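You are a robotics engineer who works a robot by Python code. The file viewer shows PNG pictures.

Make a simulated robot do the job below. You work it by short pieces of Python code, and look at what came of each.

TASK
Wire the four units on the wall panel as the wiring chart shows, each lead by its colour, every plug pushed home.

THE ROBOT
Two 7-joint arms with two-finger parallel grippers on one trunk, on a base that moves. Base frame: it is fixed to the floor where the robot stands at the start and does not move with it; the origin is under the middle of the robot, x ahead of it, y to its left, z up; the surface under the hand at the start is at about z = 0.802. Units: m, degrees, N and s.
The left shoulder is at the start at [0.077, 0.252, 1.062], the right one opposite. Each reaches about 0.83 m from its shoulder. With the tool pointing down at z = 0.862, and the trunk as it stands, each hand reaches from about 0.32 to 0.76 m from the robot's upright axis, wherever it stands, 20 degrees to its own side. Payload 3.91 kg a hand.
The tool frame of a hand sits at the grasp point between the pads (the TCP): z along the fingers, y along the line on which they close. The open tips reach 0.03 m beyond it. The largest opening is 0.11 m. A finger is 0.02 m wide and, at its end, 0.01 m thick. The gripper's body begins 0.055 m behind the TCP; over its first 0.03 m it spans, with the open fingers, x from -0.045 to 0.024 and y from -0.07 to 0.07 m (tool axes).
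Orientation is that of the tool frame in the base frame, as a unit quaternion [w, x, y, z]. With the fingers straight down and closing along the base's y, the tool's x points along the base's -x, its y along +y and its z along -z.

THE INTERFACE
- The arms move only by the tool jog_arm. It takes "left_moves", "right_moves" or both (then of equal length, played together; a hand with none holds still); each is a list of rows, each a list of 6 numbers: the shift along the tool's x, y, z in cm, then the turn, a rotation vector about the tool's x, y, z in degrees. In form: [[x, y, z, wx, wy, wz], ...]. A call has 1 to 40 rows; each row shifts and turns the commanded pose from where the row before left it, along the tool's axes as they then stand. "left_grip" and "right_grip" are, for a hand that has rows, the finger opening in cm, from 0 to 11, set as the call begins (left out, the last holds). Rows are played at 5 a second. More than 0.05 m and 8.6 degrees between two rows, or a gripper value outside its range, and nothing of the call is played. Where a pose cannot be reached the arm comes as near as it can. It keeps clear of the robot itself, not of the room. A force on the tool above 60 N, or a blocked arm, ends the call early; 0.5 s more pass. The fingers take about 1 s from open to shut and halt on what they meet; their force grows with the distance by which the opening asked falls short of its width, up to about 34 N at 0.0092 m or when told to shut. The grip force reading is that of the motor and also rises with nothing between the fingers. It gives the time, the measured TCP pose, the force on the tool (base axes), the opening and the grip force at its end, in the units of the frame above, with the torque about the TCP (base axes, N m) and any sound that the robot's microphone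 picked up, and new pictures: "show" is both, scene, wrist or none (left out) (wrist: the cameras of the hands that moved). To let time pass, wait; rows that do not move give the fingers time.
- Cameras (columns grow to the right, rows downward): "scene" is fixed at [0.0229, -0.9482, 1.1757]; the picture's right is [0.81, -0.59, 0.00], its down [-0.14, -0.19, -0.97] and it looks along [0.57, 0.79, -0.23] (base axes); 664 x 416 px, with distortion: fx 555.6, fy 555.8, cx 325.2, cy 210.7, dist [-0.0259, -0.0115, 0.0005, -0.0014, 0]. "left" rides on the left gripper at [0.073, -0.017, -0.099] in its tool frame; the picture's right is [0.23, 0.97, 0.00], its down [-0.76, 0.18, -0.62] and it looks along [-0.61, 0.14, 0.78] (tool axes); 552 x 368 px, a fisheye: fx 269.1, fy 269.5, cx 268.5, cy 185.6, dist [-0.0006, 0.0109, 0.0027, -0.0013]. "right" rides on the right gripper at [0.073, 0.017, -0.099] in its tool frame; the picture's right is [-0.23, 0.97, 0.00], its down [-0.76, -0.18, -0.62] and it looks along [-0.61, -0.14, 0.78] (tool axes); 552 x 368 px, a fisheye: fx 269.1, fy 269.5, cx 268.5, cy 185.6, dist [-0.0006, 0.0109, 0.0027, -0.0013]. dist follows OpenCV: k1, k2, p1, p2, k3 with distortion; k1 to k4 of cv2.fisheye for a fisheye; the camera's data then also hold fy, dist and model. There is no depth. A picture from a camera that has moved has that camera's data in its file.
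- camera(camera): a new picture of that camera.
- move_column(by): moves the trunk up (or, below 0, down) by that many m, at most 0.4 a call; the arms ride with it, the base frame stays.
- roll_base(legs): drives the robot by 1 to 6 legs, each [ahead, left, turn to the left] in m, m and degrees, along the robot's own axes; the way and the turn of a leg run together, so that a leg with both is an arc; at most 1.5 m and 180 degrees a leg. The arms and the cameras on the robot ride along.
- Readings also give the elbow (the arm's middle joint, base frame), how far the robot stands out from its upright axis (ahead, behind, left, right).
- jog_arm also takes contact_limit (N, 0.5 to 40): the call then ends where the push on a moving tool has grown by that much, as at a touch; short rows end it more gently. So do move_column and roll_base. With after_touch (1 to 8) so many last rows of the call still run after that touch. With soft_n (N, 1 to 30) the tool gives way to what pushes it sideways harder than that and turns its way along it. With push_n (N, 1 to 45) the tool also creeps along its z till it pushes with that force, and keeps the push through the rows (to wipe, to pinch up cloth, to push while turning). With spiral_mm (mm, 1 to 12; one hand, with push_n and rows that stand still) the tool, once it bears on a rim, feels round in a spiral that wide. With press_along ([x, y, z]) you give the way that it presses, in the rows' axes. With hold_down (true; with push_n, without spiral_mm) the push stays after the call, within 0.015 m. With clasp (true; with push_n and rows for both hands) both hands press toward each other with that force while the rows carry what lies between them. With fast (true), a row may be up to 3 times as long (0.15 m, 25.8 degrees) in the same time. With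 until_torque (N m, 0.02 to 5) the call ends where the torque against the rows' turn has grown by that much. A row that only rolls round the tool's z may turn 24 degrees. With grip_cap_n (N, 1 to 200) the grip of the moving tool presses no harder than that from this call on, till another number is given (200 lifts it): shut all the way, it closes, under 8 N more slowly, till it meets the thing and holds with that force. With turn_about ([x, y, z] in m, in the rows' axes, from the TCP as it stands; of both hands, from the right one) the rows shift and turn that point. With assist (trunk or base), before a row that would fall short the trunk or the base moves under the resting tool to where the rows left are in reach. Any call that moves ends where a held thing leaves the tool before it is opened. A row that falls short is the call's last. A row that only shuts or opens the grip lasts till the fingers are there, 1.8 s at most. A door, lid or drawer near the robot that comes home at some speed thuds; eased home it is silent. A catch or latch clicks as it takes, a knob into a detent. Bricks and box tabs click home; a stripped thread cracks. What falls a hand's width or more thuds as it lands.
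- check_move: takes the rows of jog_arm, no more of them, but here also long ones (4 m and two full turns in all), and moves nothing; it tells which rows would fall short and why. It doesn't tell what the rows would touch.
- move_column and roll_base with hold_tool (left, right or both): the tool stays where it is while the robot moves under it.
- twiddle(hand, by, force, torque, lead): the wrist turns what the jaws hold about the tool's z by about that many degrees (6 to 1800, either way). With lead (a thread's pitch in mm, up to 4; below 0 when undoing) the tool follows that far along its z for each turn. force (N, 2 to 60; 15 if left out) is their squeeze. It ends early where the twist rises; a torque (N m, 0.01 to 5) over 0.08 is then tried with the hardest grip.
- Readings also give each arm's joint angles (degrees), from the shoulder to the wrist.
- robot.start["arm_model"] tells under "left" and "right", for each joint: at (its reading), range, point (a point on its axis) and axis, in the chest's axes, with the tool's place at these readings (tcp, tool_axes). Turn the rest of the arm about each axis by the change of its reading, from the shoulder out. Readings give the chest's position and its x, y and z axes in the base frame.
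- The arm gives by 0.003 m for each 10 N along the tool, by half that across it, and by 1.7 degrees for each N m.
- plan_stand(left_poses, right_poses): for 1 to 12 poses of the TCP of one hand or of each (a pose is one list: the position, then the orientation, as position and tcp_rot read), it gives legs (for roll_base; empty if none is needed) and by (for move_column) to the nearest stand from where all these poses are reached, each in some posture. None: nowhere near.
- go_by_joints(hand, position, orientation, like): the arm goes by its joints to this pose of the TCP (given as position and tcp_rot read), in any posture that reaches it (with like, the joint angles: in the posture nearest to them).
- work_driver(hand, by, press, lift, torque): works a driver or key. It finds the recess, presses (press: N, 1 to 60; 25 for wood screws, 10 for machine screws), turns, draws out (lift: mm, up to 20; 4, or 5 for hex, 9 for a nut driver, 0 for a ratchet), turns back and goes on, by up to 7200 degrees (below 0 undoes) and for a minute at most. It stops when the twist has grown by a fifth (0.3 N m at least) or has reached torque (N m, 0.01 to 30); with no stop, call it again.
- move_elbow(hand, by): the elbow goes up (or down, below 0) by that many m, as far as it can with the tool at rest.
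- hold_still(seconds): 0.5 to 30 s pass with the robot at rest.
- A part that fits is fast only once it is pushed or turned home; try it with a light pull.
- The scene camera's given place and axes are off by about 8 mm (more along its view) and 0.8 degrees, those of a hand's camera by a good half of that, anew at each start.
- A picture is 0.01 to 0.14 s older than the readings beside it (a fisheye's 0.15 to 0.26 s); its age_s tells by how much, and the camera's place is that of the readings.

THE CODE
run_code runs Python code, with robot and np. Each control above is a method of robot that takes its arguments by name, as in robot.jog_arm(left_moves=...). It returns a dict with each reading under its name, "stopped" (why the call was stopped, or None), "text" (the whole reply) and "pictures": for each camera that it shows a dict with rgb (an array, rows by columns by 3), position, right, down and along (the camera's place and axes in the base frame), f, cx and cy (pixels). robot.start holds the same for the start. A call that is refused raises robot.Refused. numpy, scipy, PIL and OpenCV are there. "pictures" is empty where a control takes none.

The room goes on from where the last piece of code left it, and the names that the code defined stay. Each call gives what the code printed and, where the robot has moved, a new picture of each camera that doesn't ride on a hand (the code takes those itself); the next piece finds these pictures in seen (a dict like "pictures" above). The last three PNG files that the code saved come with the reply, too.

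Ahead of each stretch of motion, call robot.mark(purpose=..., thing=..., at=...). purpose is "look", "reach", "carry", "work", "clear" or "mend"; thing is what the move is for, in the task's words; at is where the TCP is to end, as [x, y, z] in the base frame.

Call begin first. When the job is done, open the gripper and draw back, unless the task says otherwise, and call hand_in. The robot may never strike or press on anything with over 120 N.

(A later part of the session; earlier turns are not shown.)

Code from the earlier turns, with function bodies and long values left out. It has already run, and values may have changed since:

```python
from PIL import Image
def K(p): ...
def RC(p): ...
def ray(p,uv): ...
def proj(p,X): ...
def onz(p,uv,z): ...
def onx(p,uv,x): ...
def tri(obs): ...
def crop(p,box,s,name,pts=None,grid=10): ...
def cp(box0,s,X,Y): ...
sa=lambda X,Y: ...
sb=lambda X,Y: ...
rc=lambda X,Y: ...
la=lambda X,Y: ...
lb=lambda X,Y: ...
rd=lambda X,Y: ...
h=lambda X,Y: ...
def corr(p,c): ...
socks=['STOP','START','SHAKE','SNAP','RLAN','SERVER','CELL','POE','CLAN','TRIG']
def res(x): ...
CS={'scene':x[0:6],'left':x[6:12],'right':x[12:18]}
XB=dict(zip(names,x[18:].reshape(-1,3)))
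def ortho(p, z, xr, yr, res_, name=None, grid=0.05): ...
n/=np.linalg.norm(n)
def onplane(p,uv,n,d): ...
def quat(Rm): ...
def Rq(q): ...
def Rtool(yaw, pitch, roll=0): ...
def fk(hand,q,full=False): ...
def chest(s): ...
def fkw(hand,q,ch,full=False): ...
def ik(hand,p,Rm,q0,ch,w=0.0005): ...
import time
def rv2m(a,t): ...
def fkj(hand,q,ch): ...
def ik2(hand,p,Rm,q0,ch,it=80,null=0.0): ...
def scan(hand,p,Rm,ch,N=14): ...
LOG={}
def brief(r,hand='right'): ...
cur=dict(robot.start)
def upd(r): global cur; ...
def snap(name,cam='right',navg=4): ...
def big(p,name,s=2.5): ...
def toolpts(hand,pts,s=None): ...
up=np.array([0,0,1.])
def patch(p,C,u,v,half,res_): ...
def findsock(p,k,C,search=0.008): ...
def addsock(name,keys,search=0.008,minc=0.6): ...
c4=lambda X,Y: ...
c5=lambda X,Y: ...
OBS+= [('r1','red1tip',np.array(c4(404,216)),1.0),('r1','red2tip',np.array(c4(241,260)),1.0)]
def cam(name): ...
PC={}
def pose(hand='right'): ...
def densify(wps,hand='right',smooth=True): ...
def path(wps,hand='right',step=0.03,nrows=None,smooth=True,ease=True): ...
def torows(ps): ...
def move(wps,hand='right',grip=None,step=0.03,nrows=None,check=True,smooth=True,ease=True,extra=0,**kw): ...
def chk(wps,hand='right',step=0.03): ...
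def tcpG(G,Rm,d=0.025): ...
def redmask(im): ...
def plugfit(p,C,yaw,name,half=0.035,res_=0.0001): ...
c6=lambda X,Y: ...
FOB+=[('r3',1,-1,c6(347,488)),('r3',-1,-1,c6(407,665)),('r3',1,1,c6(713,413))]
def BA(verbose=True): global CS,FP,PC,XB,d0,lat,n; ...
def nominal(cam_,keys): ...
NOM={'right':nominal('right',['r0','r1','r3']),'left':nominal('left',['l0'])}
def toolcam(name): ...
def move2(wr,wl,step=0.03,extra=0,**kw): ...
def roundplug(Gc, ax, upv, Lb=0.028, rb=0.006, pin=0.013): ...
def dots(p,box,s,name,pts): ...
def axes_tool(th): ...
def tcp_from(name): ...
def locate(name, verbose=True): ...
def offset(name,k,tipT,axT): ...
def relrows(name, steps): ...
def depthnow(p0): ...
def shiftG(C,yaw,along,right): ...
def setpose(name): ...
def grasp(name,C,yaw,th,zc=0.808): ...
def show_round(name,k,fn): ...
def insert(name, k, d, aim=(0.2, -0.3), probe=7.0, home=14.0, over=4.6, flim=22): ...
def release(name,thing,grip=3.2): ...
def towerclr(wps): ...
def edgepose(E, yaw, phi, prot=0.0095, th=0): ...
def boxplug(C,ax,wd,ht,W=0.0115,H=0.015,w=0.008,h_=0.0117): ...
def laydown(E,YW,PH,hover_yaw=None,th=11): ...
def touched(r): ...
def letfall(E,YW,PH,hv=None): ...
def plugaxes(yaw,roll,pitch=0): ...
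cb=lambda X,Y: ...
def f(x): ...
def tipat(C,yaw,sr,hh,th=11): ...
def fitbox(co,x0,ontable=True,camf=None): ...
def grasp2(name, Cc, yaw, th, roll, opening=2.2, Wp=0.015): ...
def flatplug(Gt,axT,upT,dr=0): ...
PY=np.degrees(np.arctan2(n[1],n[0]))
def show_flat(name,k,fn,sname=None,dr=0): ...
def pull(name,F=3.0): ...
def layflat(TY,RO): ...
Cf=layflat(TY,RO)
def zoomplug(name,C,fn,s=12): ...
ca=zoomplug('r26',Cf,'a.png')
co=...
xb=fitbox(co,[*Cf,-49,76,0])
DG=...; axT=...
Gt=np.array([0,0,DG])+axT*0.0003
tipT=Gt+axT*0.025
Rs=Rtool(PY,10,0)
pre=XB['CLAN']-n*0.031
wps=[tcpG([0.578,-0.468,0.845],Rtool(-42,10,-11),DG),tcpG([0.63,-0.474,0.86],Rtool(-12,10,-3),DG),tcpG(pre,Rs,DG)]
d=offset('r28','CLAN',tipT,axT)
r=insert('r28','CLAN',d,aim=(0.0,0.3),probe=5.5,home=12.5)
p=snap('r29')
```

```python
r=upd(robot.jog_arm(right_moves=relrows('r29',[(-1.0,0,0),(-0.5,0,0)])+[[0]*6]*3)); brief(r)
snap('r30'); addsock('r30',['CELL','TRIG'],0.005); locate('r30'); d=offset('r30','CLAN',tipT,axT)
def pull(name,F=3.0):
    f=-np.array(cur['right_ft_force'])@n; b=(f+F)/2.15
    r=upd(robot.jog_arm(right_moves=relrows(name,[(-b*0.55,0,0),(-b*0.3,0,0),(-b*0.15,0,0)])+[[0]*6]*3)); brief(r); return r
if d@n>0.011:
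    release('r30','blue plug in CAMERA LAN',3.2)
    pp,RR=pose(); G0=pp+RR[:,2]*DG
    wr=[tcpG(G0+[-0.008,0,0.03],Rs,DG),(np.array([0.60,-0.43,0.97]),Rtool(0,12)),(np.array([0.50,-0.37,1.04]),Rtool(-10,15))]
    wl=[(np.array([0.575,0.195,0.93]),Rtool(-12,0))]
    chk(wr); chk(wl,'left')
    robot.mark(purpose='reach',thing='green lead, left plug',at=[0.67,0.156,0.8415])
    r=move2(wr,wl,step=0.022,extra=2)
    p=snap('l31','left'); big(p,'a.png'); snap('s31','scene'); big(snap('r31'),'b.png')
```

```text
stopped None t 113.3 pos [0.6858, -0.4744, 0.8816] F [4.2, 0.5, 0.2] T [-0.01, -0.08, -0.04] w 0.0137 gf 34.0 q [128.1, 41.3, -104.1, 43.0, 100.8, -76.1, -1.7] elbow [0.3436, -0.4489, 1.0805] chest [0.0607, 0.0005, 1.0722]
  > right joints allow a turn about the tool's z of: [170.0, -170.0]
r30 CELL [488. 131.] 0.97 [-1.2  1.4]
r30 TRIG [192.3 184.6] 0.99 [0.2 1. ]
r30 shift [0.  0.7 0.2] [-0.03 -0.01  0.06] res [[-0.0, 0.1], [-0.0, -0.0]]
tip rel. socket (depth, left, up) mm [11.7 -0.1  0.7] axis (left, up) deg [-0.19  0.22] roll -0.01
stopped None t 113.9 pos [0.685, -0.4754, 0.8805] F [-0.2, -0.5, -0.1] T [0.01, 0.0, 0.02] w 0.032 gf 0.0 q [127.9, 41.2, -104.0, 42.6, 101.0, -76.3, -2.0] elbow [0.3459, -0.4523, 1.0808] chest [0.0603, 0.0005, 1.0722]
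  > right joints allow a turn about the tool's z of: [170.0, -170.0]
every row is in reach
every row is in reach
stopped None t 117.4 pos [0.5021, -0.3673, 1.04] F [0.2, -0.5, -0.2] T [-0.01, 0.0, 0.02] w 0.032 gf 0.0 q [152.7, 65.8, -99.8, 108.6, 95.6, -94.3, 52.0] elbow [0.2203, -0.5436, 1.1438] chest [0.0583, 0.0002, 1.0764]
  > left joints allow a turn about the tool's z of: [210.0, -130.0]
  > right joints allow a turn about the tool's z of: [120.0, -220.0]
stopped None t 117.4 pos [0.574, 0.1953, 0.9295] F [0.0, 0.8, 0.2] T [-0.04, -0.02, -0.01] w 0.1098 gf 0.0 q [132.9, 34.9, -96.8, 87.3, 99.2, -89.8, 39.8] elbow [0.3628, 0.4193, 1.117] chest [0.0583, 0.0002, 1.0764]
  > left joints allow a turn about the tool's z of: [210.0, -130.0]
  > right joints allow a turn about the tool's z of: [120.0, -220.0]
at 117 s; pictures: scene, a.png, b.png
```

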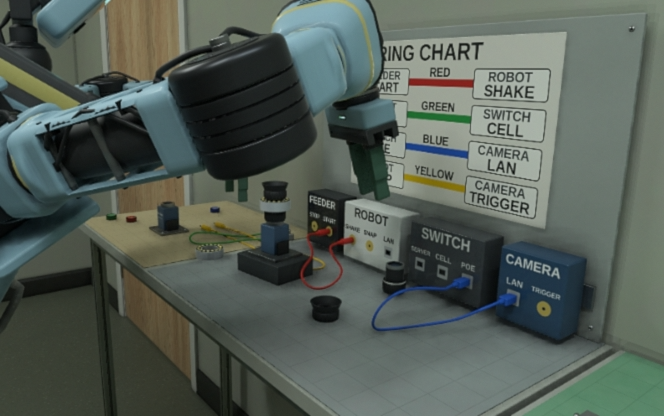

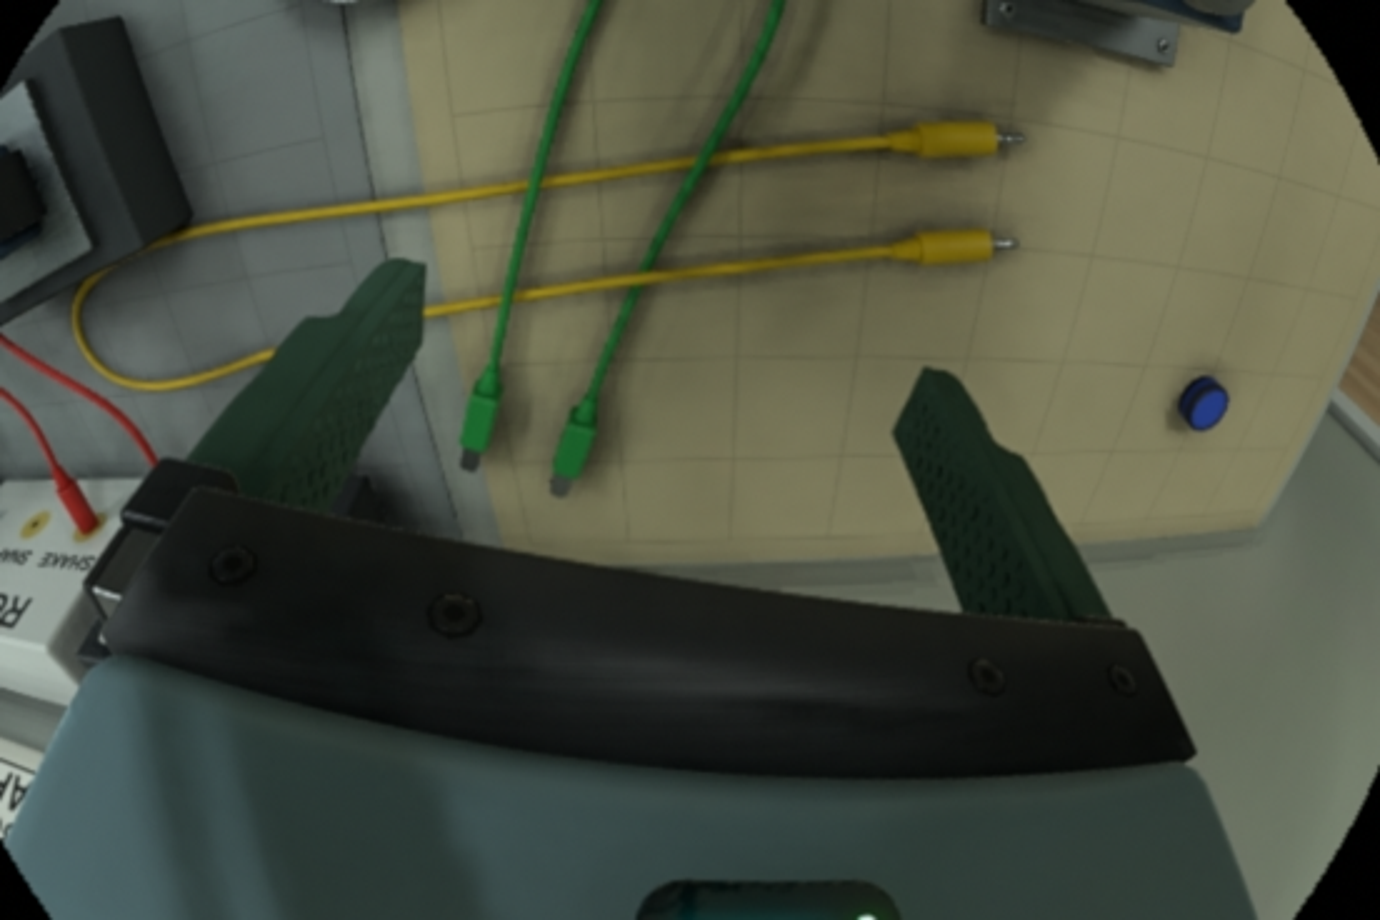

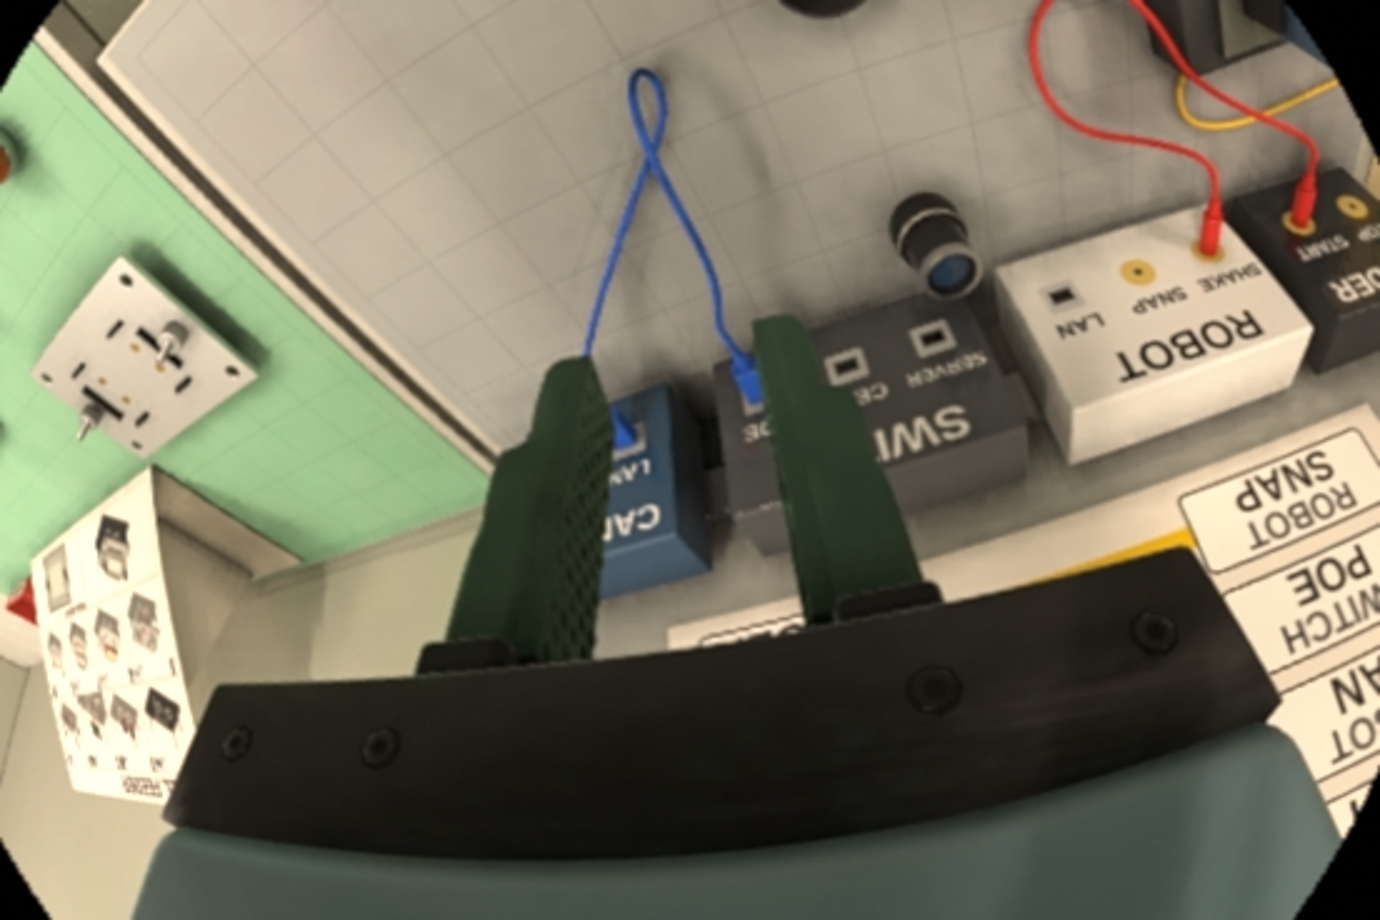

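```python
addsock('l31',['SNAP'],0.006)
crop(LOG['l31'],(170,50,330,210),6,'a.png')
crop(LOG['s0'],(185,212,270,256),16,'b.png',grid=5)
def yel(im): im=im.astype(float); return (im[...,0]+im[...,1])/2-im[...,2]-np.abs(im[...,0]-im[...,1]*1.2)
ims=[np.array(ortho(cam(k),0.804,(0.52,0.64),(0.0,0.32),0.00025,None,grid=0.02)) for k in ['l31','s0','r0']]
Image.fromarray(np.vstack(ims)).save('c.png')
```

```text
l31 SNAP [ 13.6 209.5] 0.92 [ 1. -3.]
at 117 s; pictures: a.png, b.png, c.png
```

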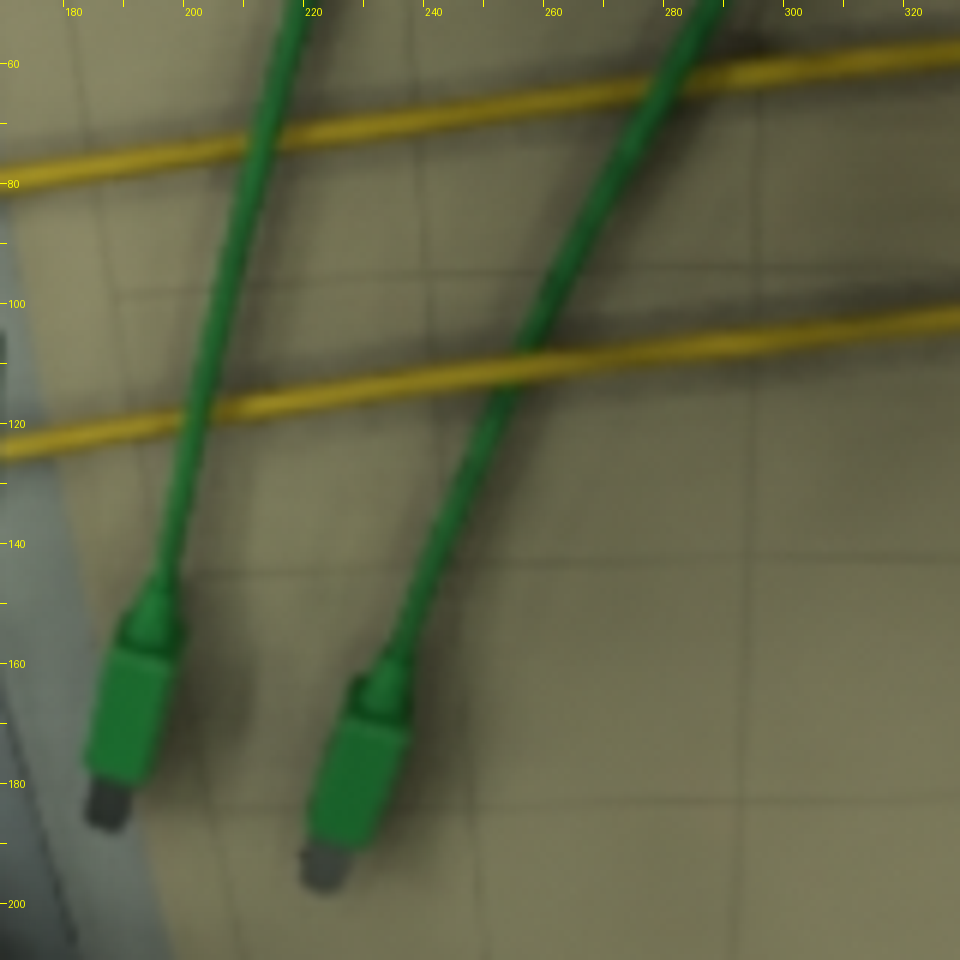

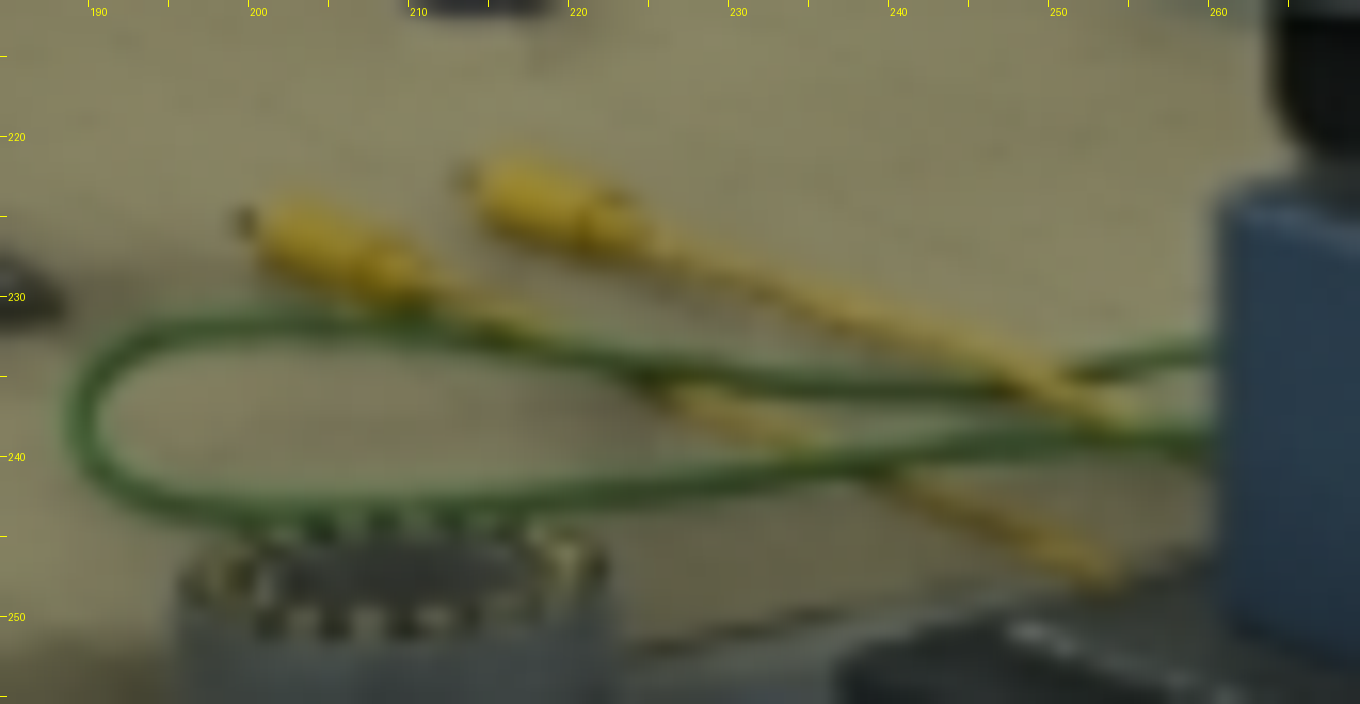

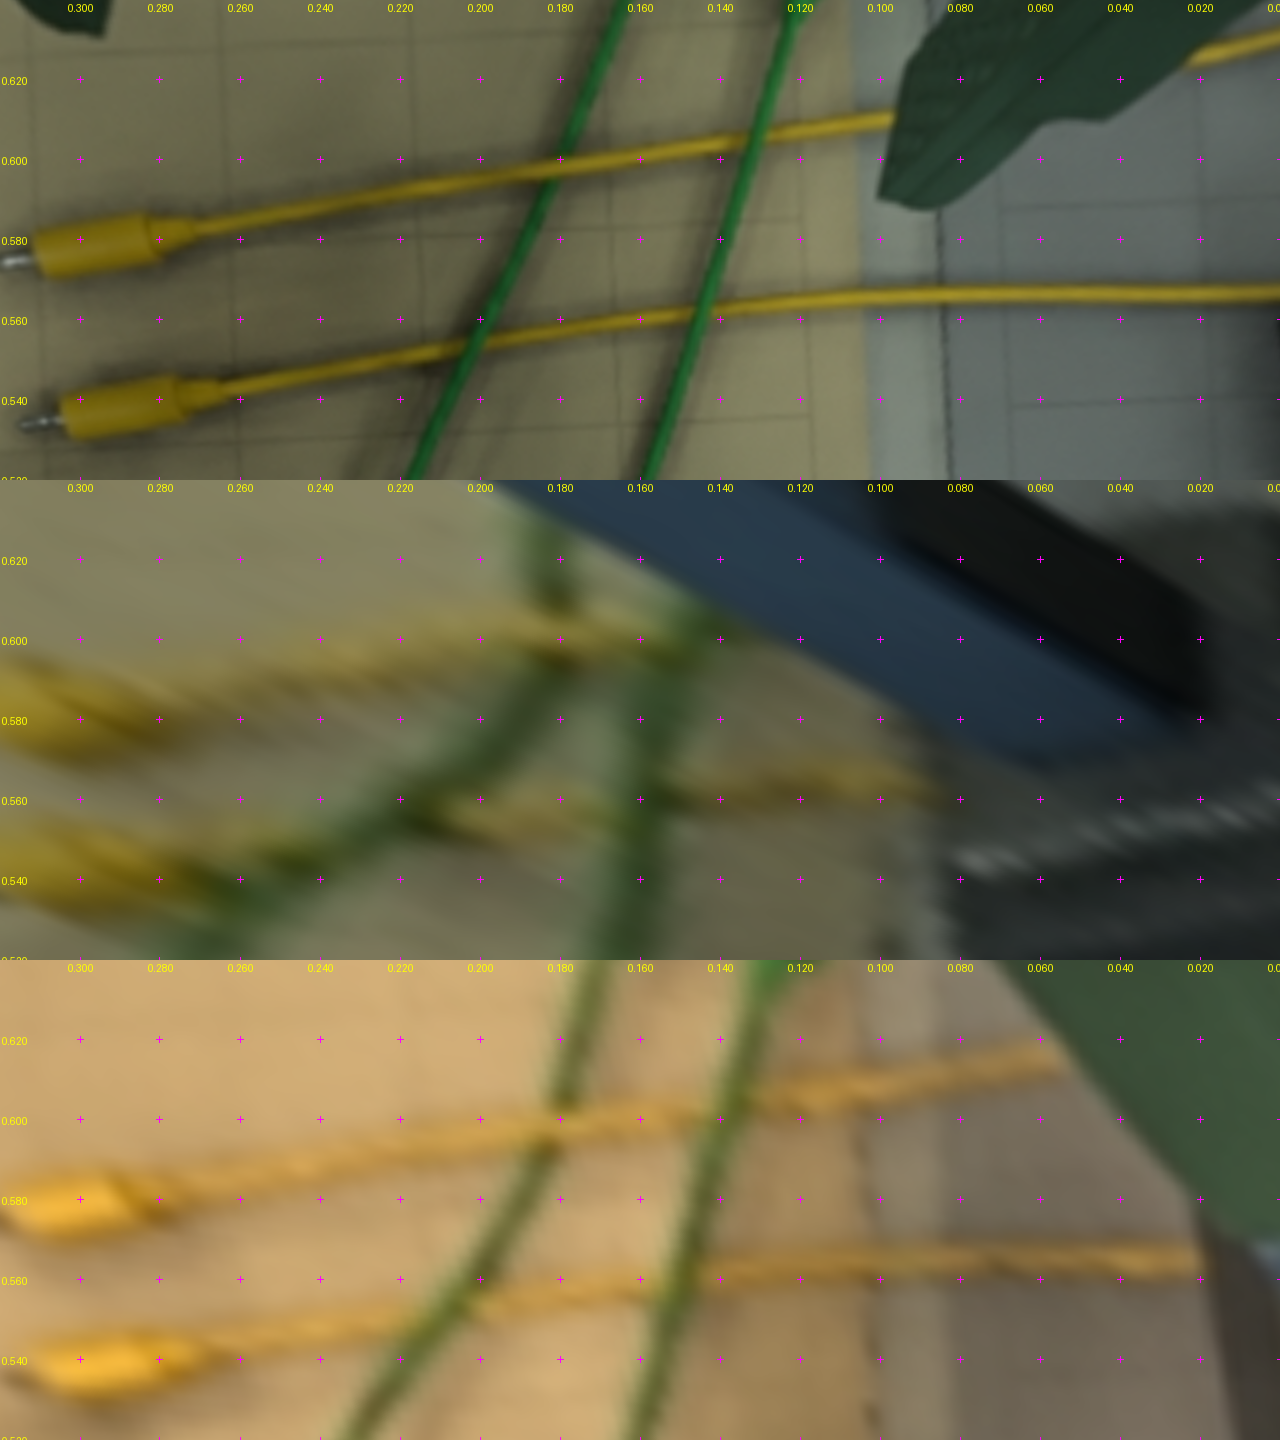

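```python
a=crop(LOG['l31'],(135,85,195,165),9,'a.png'); b=crop(LOG['l31'],(345,130,405,210),9,'a.png'); c=crop(LOG['l31'],(360,35,420,115),9,'a.png')
Image.fromarray(np.hstack([np.array(a),np.array(b),np.array(c)])).save('a.png')
a=crop(LOG['l5'],(175,85,225,135),12,'b.png'); b=crop(LOG['l5'],(260,145,310,195),12,'b.png')
Image.fromarray(np.hstack([np.array(a),np.array(b)])).save('b.png')
```

```text
at 117 s; pictures: a.png, b.png
```

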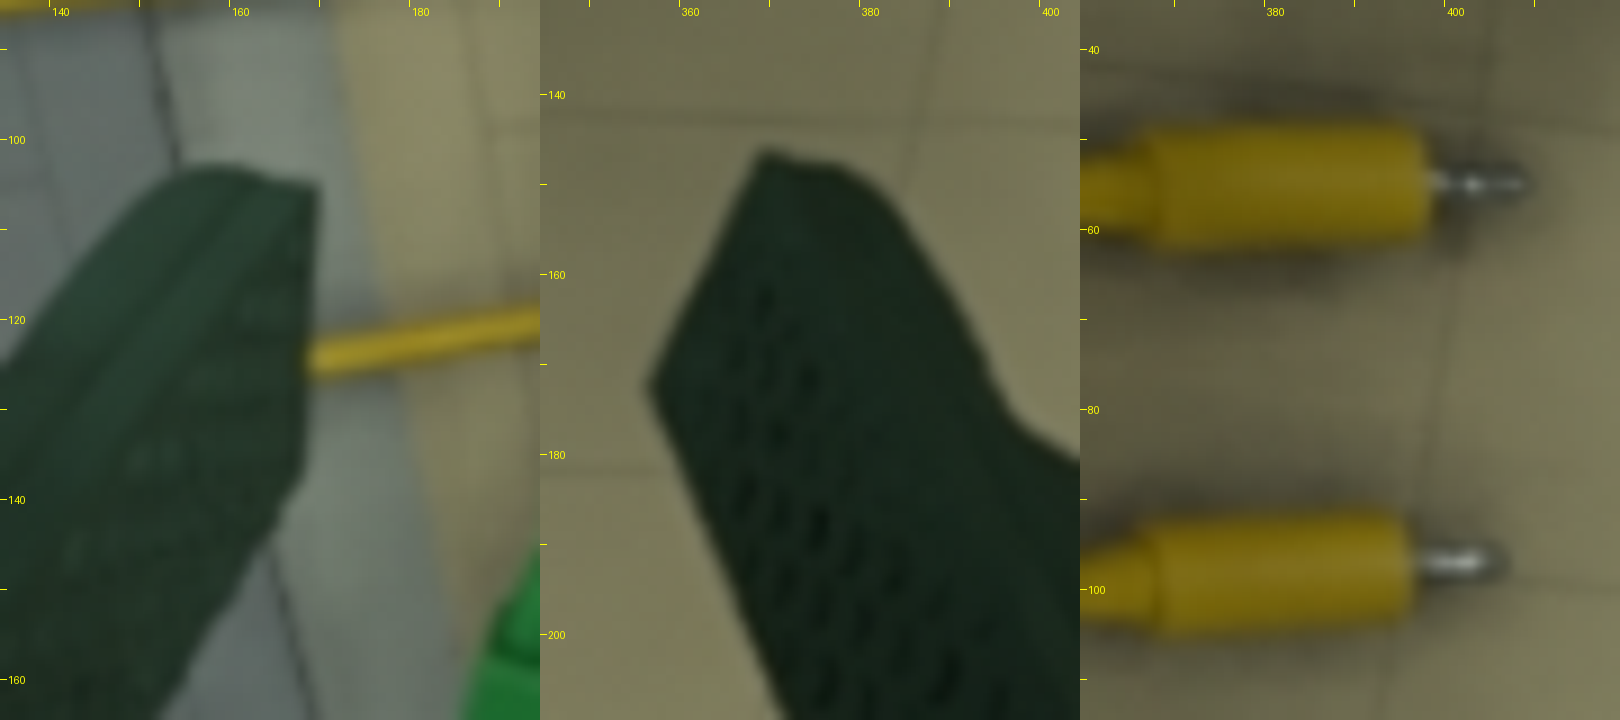

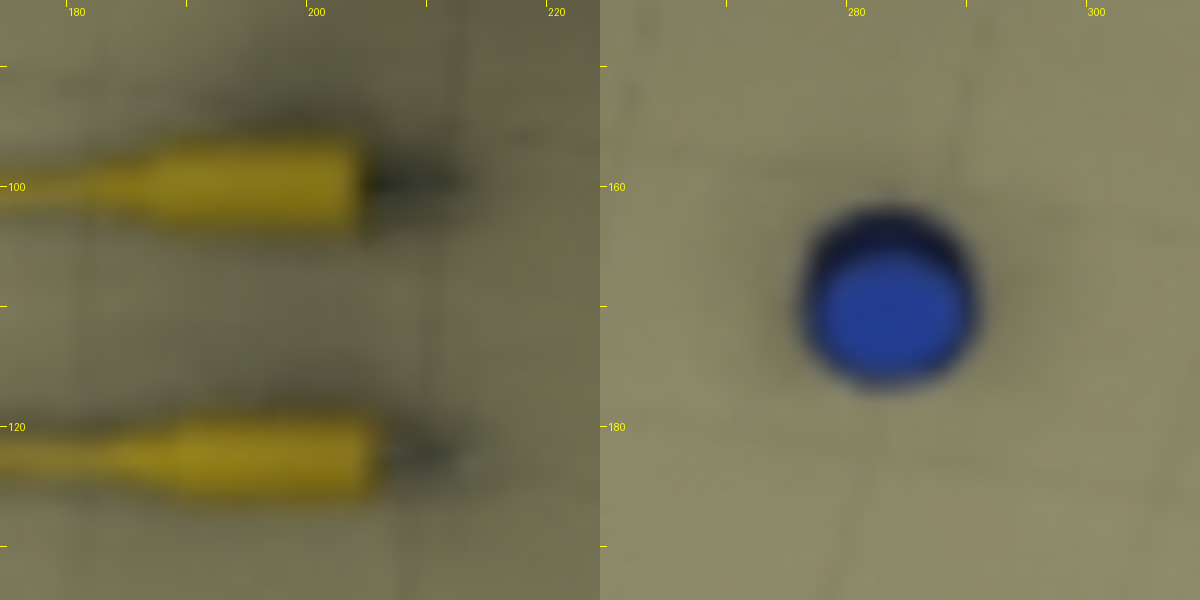

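```python
FOB[:]=[f for f in FOB if f[0]!='l0']+[('l31',1,-1,cp((135,85),9,321,184)),('l31',-1,-1,cp((135,85),9,305,478)),('l31',1,1,cp((345,130),9,762-540,146)),('l31',-1,1,cp((345,130),9,644-540,388))]
OBS+=[('l31','y1tip',np.array(cp((360,35),9,1530-1080,182)),0.8),('l31','y2tip',np.array(cp((360,35),9,1510-1080,562)),0.8),
      ('l5','y1tip',np.array(cp((175,85),12,468,183)),0.8),('l5','y2tip',np.array(cp((175,85),12,478,457)),0.8),
      ('l5','bluebtn',np.array(cp((260,145),12,890-600,313)),0.6),('l31','bluebtn',np.array((1207/2.5-.5,407/2.5-.5)),0.8)]
OBS_all=list(OBS)
keep={'s0','r0','l0','r1','r3','r5','l5','r6','r12','r21','r28','l31'}
OBS[:]=[o for o in OBS if o[0] in keep]
NOM['left']=nominal('left',['l0','l5','l31'])
CS_old={k:v.copy() for k,v in CS.items()}; XB_old={k:v.copy() for k,v in XB.items()}; PC_old=dict(PC)
t0=time.time(); BA(0); print(time.time()-t0)
print({k:((XB[k]-XB_old[k])*1000).round(1) for k in ['SNAP','RLAN','CELL','TRIG','y1tip','y2tip']})
print(tcp_from('l31')[0],pose('left')[0])
ims=[plugfit(cam('l31'),[0.6725,0.153,0.8095],-19,None),plugfit(cam('l31'),[0.657,0.115,0.8095],-16,None)]
Image.fromarray(np.hstack([np.array(i) for i in ims])).save('a.png')
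```

```text
cost 30.3 nres 345 yaw 2.41 FP [ 9.8106  1.0351 29.8352]
scene [-4.9  4.5 -1.2] [-0.13 -0.4  -0.94]
left [-0.3  2.4  3.9] [-0.33  0.02  0.16]
right [-1.7 -2.8  5.8] [-0.11 -0.03  0.07]
  r12 [-0.1 -0.1  0.2] [ 0.02 -0.01  0.05]
  r21 [-0.  -0.6 -0.1] [ 0.09 -0.04  0.2 ]
  r28 [0.3 1.1 0.5] [-0.08  0.02  0.04]
  r3 [-0.1 -0.4 -0. ] [ 0.07 -0.02  0.04]
  r5 [ 0.3  0.7 -0.8] [-0.21  0.04 -0.04]
  r6 [-0.3 -0.  -0.1] [-0.   -0.1  -0.02]
3.5048673152923584
{'SNAP': array([-0.4, -0.3,  0.5]), 'RLAN': array([-0.5, -0.3,  0.5]), 'CELL': array([-0.9, -0.3,  0.5]), 'TRIG': array([-1.4, -0. ,  0.5]), 'y1tip': array([ 1.2,  2.1, -0.5]), 'y2tip': array([ 1.5,  0.3, -0.2])}
[0.5737 0.1942 0.9304] [0.574  0.1953 0.9295]
at 117 s; pictures: a.png
```

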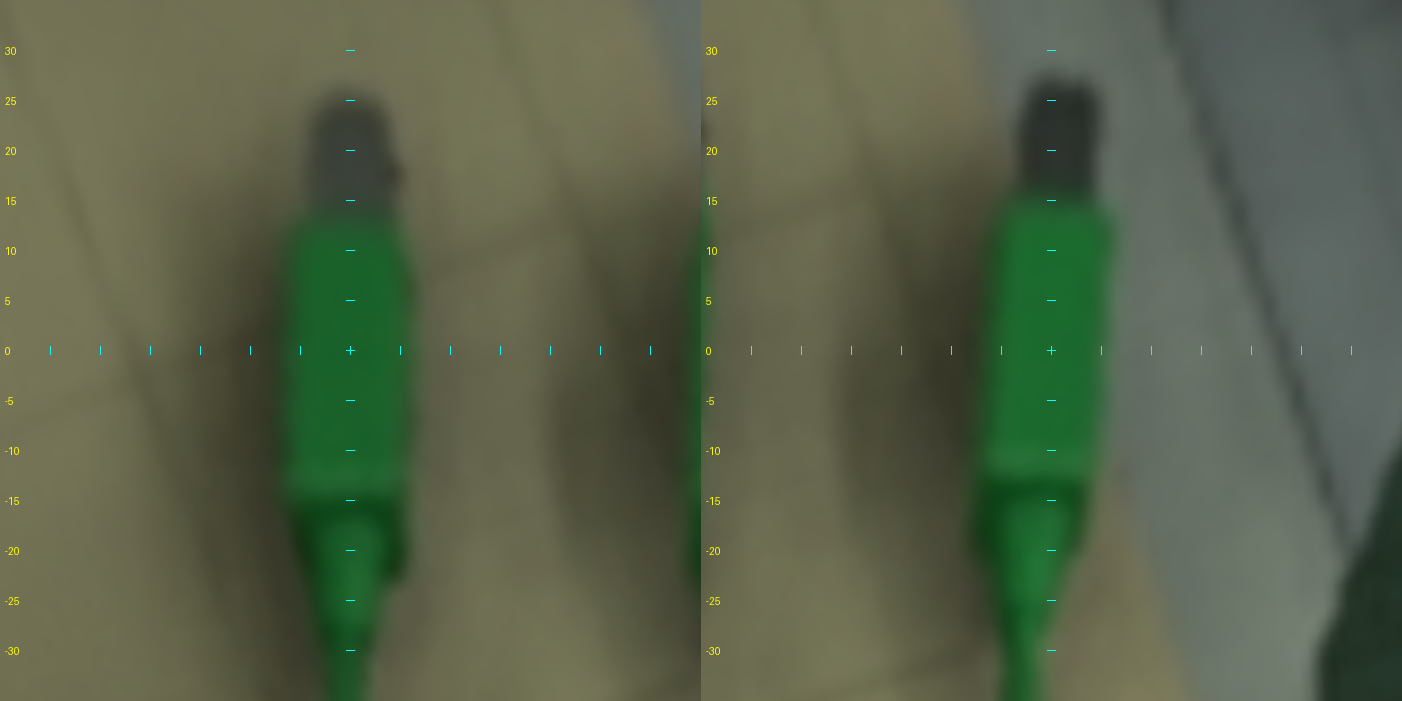

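```python
CSl=CS['left'].copy(); PCl={k:v for k,v in PC.items() if k[0]=='l'}
CS=dict(CS_old); CS['left']=CSl; XB=dict(XB_old); PC=dict(PC_old); PC.update(PCl)
Xs=np.array([XB[k] for k in socks]); pf=np.polyfit(Xs[:,1],Xs[:,0],1); n=np.array([1,-pf[0],0]); n/=np.linalg.norm(n); lat=np.array([-n[1],n[0],0])
def setpose(name):
    hd=LOG[name]['cam']; p,Rm=tcp_from(name); cur[hd+'_position']=list(p); cur[hd+'_tcp_rot']=quat(Rm)
g2=np.array([0.6665,0.155,0.8095]); g1=np.array([0.6533,0.1166,0.8095])
w1=[(np.array([0.645,0.163,0.89]),Rtool(-18,0)),(np.array([g2[0]-0.001,g2[1],0.8612]),Rtool(-19,0)),(np.array([g2[0],g2[1],0.8412]),Rtool(-19,0))]
E=np.array([0.657,0.176,0.802]); TY=8; RO=-50
w2=[(w1[-1][0]+[-0.002,0.004,0.008],Rtool(-15,0,-6)),edgepose(E+[0,0,0.012],TY-4,RO+8),edgepose(E+[0,0,0.0055],TY,RO)]
chk(w1+w2,'left')
q=np.array(cur['left_joint angles']); ch=chest(cur)
for p_,R_ in path(w1+w2,'left'): q,ep,er,pts=ik2('left',p_,R_,q,ch)
print(q.round(0),pts[3],pts[5])
r=move(w1,'left',step=0.022,grip=2.8)
r=upd(robot.jog_arm(left_moves=[[0]*6]*3,left_grip=0)); brief(r,'left')
p=snap('l32','left'); big(p,'a.png'); axT,upT=axes_tool(0)
tc=toolcam('l32'); dots(tc,(215,95,315,215),7,'b.png',proj(tc,boxplug(np.array([0,0,0.0317]),axT,np.array([0,1,0]),upT)))
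```

```text
every row is in reach
[104.  39. -76.  64. 124. -64.  18.] [0.3404 0.4402 0.9881] [0.633  0.3465 0.9594]
stopped None t 119.6 pos [0.6651, 0.1546, 0.8421] F [-0.5, -0.7, 0.1] T [-0.01, 0.03, 0.01] w 0.0277 gf 0.1 q [122.6, 16.1, -98.2, 53.8, 95.0, -83.9, 18.6] elbow [0.408, 0.3138, 1.0624] chest [0.0595, 0.0002, 1.0748]
  > left joints allow a turn about the tool's z of: [190.0, -150.0]
err mm [-1.4 -0.4  0.9] deg [ 0.23 -0.04  0.13]
stopped None t 120.6 pos [0.6651, 0.1546, 0.8421] F [-0.6, 0.5, 0.5] T [-0.01, 0.02, -0.03] w 0.0109 gf 33.6 q [122.6, 16.1, -98.2, 53.8, 95.0, -83.9, 18.6] elbow [0.408, 0.3138, 1.0624] chest [0.0595, 0.0002, 1.0747]
  > left joints allow a turn about the tool's z of: [190.0, -150.0]
at 121 s; pictures: scene, a.png, b.png
```

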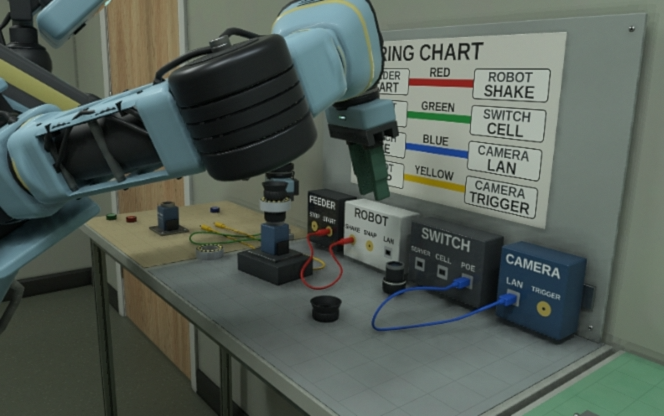

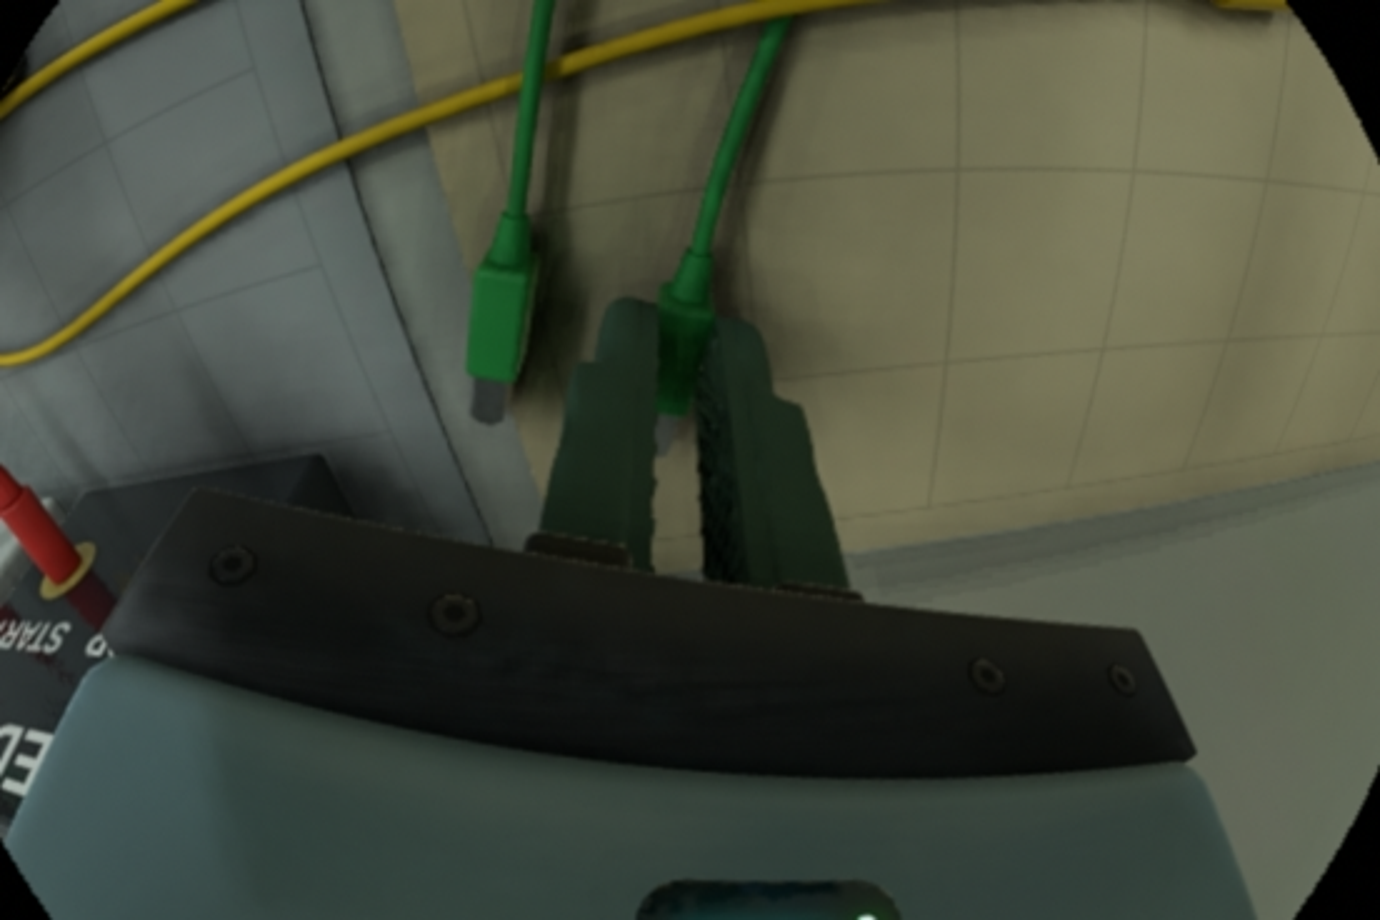

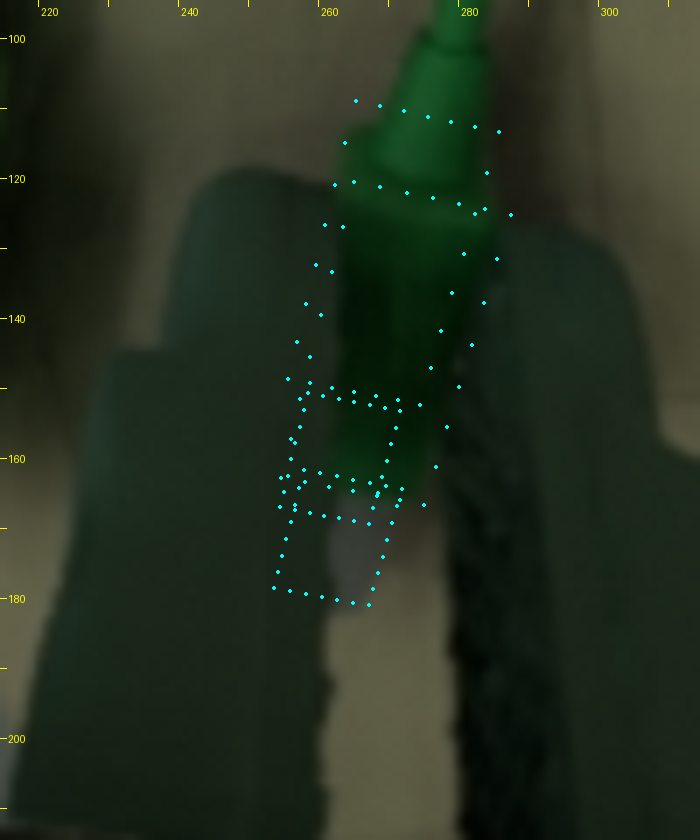

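```python
print('camera body top',tri([(cam('s0'),h(336,407)),(cam('l5'),(567/2.5-.5,166/2.5-.5)),(cam('l0'),lb(1268,432))]))
def layflat(TY,RO,hand='right'):
    sg=np.sign(RO); pp,RR=pose(hand)
    dn=[float(v) for v in np.r_[RR.T@[0,0,-0.10],0,0,0]]
    r=upd(robot.jog_arm(**{hand+'_moves':[dn]*8+[[-v*0.8 for v in dn]]},contact_limit=2.5,after_touch=1)); brief(r,hand)
    if not touched(r): print('no touch'); return None
    pp,RR=pose(hand); Ed=pp+RR@[0,-sg*0.006,0.0392]; fc=pp+RR@[0,-sg*0.016,0.03]; print('edge',Ed,'finger corner',fc)
    if fc[2]>0.8065: print('touch too high'); return None
    zt=fc[2]+0.0002
    ld=-sg*np.array([-np.sin(np.radians(TY)),np.cos(np.radians(TY)),0])
    piv=np.array([Ed[0],Ed[1],zt])+ld*0.001
    Ut=np.array([0,sg*0.0087,0.03])
    ps=[(pp,RR),(pp+RR@[0,sg*0.0008,0],RR)]
    for s_,h_,ph in [(2.2,18.3,47),(5.5,17.0,42),(8.5,15.6,36),(11,14.0,30),(13,12.6,25),(14,13.2,22),(14,19,20)]:
        Rm=Rtool(TY,0,sg*ph); ps.append((piv+ld*s_/1000+up*h_/1000-Rm@Ut,Rm))
    r=upd(robot.jog_arm(**{hand+'_moves':torows(ps),hand+'_grip':1.55},contact_limit=12)); brief(r,hand)
    return piv+ld*0.006+up*0.006 if not r['stopped'] else None
robot.mark(purpose='work',thing='left green plug, laid over onto its flat side',at=list(edgepose(E,TY,RO)[0].round(3)))
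r=move(w2,'left',step=0.03)
G2f=layflat(TY,RO,'left')
if G2f is not None:
    pp,RR=pose('left')
    robot.mark(purpose='reach',thing='green lead, right plug',at=[0.653,0.117,0.8412])
    r=move([(pp+[0,-0.012,0.02],Rtool(2,0,-12)),(np.array([g1[0]-0.002,g1[1]+0.002,0.872]),Rtool(-19,0))],'left',step=0.024,grip=2.8,extra=2)
    p=snap('l33','left'); big(p,'a.png')
    ims=[plugfit(cam('l33'),G2f,TY,None),plugfit(cam('l33'),g1,-19,None)]
    Image.fromarray(np.hstack([np.array(i) for i in ims])).save('b.png')
```

```text
camera body top (array([0.4596, 0.3313, 0.8701]), [array([-0.2,  0.2]), array([-0.4,  0.7]), array([ 0.2, -0.1])])
stopped None t 123.2 pos [0.6546, 0.2043, 0.8368] F [0.1, -0.4, -0.4] T [0.01, 0.0, 0.0] w 0.0109 gf 34.0 q [104.8, 39.5, -76.7, 63.7, 124.0, -63.8, 18.3] elbow [0.3436, 0.4391, 0.9852] chest [0.0612, 0.0002, 1.0741]
  > left joints allow a turn about the tool's z of: [190.0, -170.0]
err mm [ 1.3  2.  -0.5] deg [0.04 0.19 0.27]
stopped None t 125.5 pos [0.6533, 0.2028, 0.8337] F [-0.2, 0.0, 0.5] T [-0.01, -0.02, 0.03] w 0.0109 gf 34.4 q [104.5, 39.5, -76.6, 63.9, 123.8, -63.7, 18.4] elbow [0.3418, 0.4418, 0.9854] chest [0.0612, 0.0002, 1.074]
  > left joints allow a turn about the tool's z of: [190.0, -170.0]
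  > a touch in row 7; it went on from row 9
edge [0.6568 0.177  0.8038] finger corner [0.6549 0.1903 0.8021]
stopped None t 128.1 pos [0.6546, 0.2109, 0.8469] F [0.1, -0.1, -0.5] T [-0.04, 0.01, 0.02] w 0.0158 gf 0.0 q [119.4, 34.2, -91.5, 66.5, 104.9, -73.2, 37.2] elbow [0.3712, 0.4179, 1.0466] chest [0.06, 0.0008, 1.0717]
  > left joints allow a turn about the tool's z of: [210.0, -140.0]
stopped None t 130.4 pos [0.6501, 0.1177, 0.8717] F [0.3, -0.1, 0.2] T [-0.01, -0.01, 0.0] w 0.0281 gf 0.1 q [126.4, 14.7, -98.0, 58.7, 96.8, -85.9, 24.7] elbow [0.4058, 0.3058, 1.0754] chest [0.0602, 0.0007, 1.0721]
  > left joints allow a turn about the tool's z of: [190.0, -150.0]
err mm [-1.2 -0.9 -0.3] deg [-0.04 -0.23  0.24]
at 130 s; pictures: scene, a.png, b.png
```

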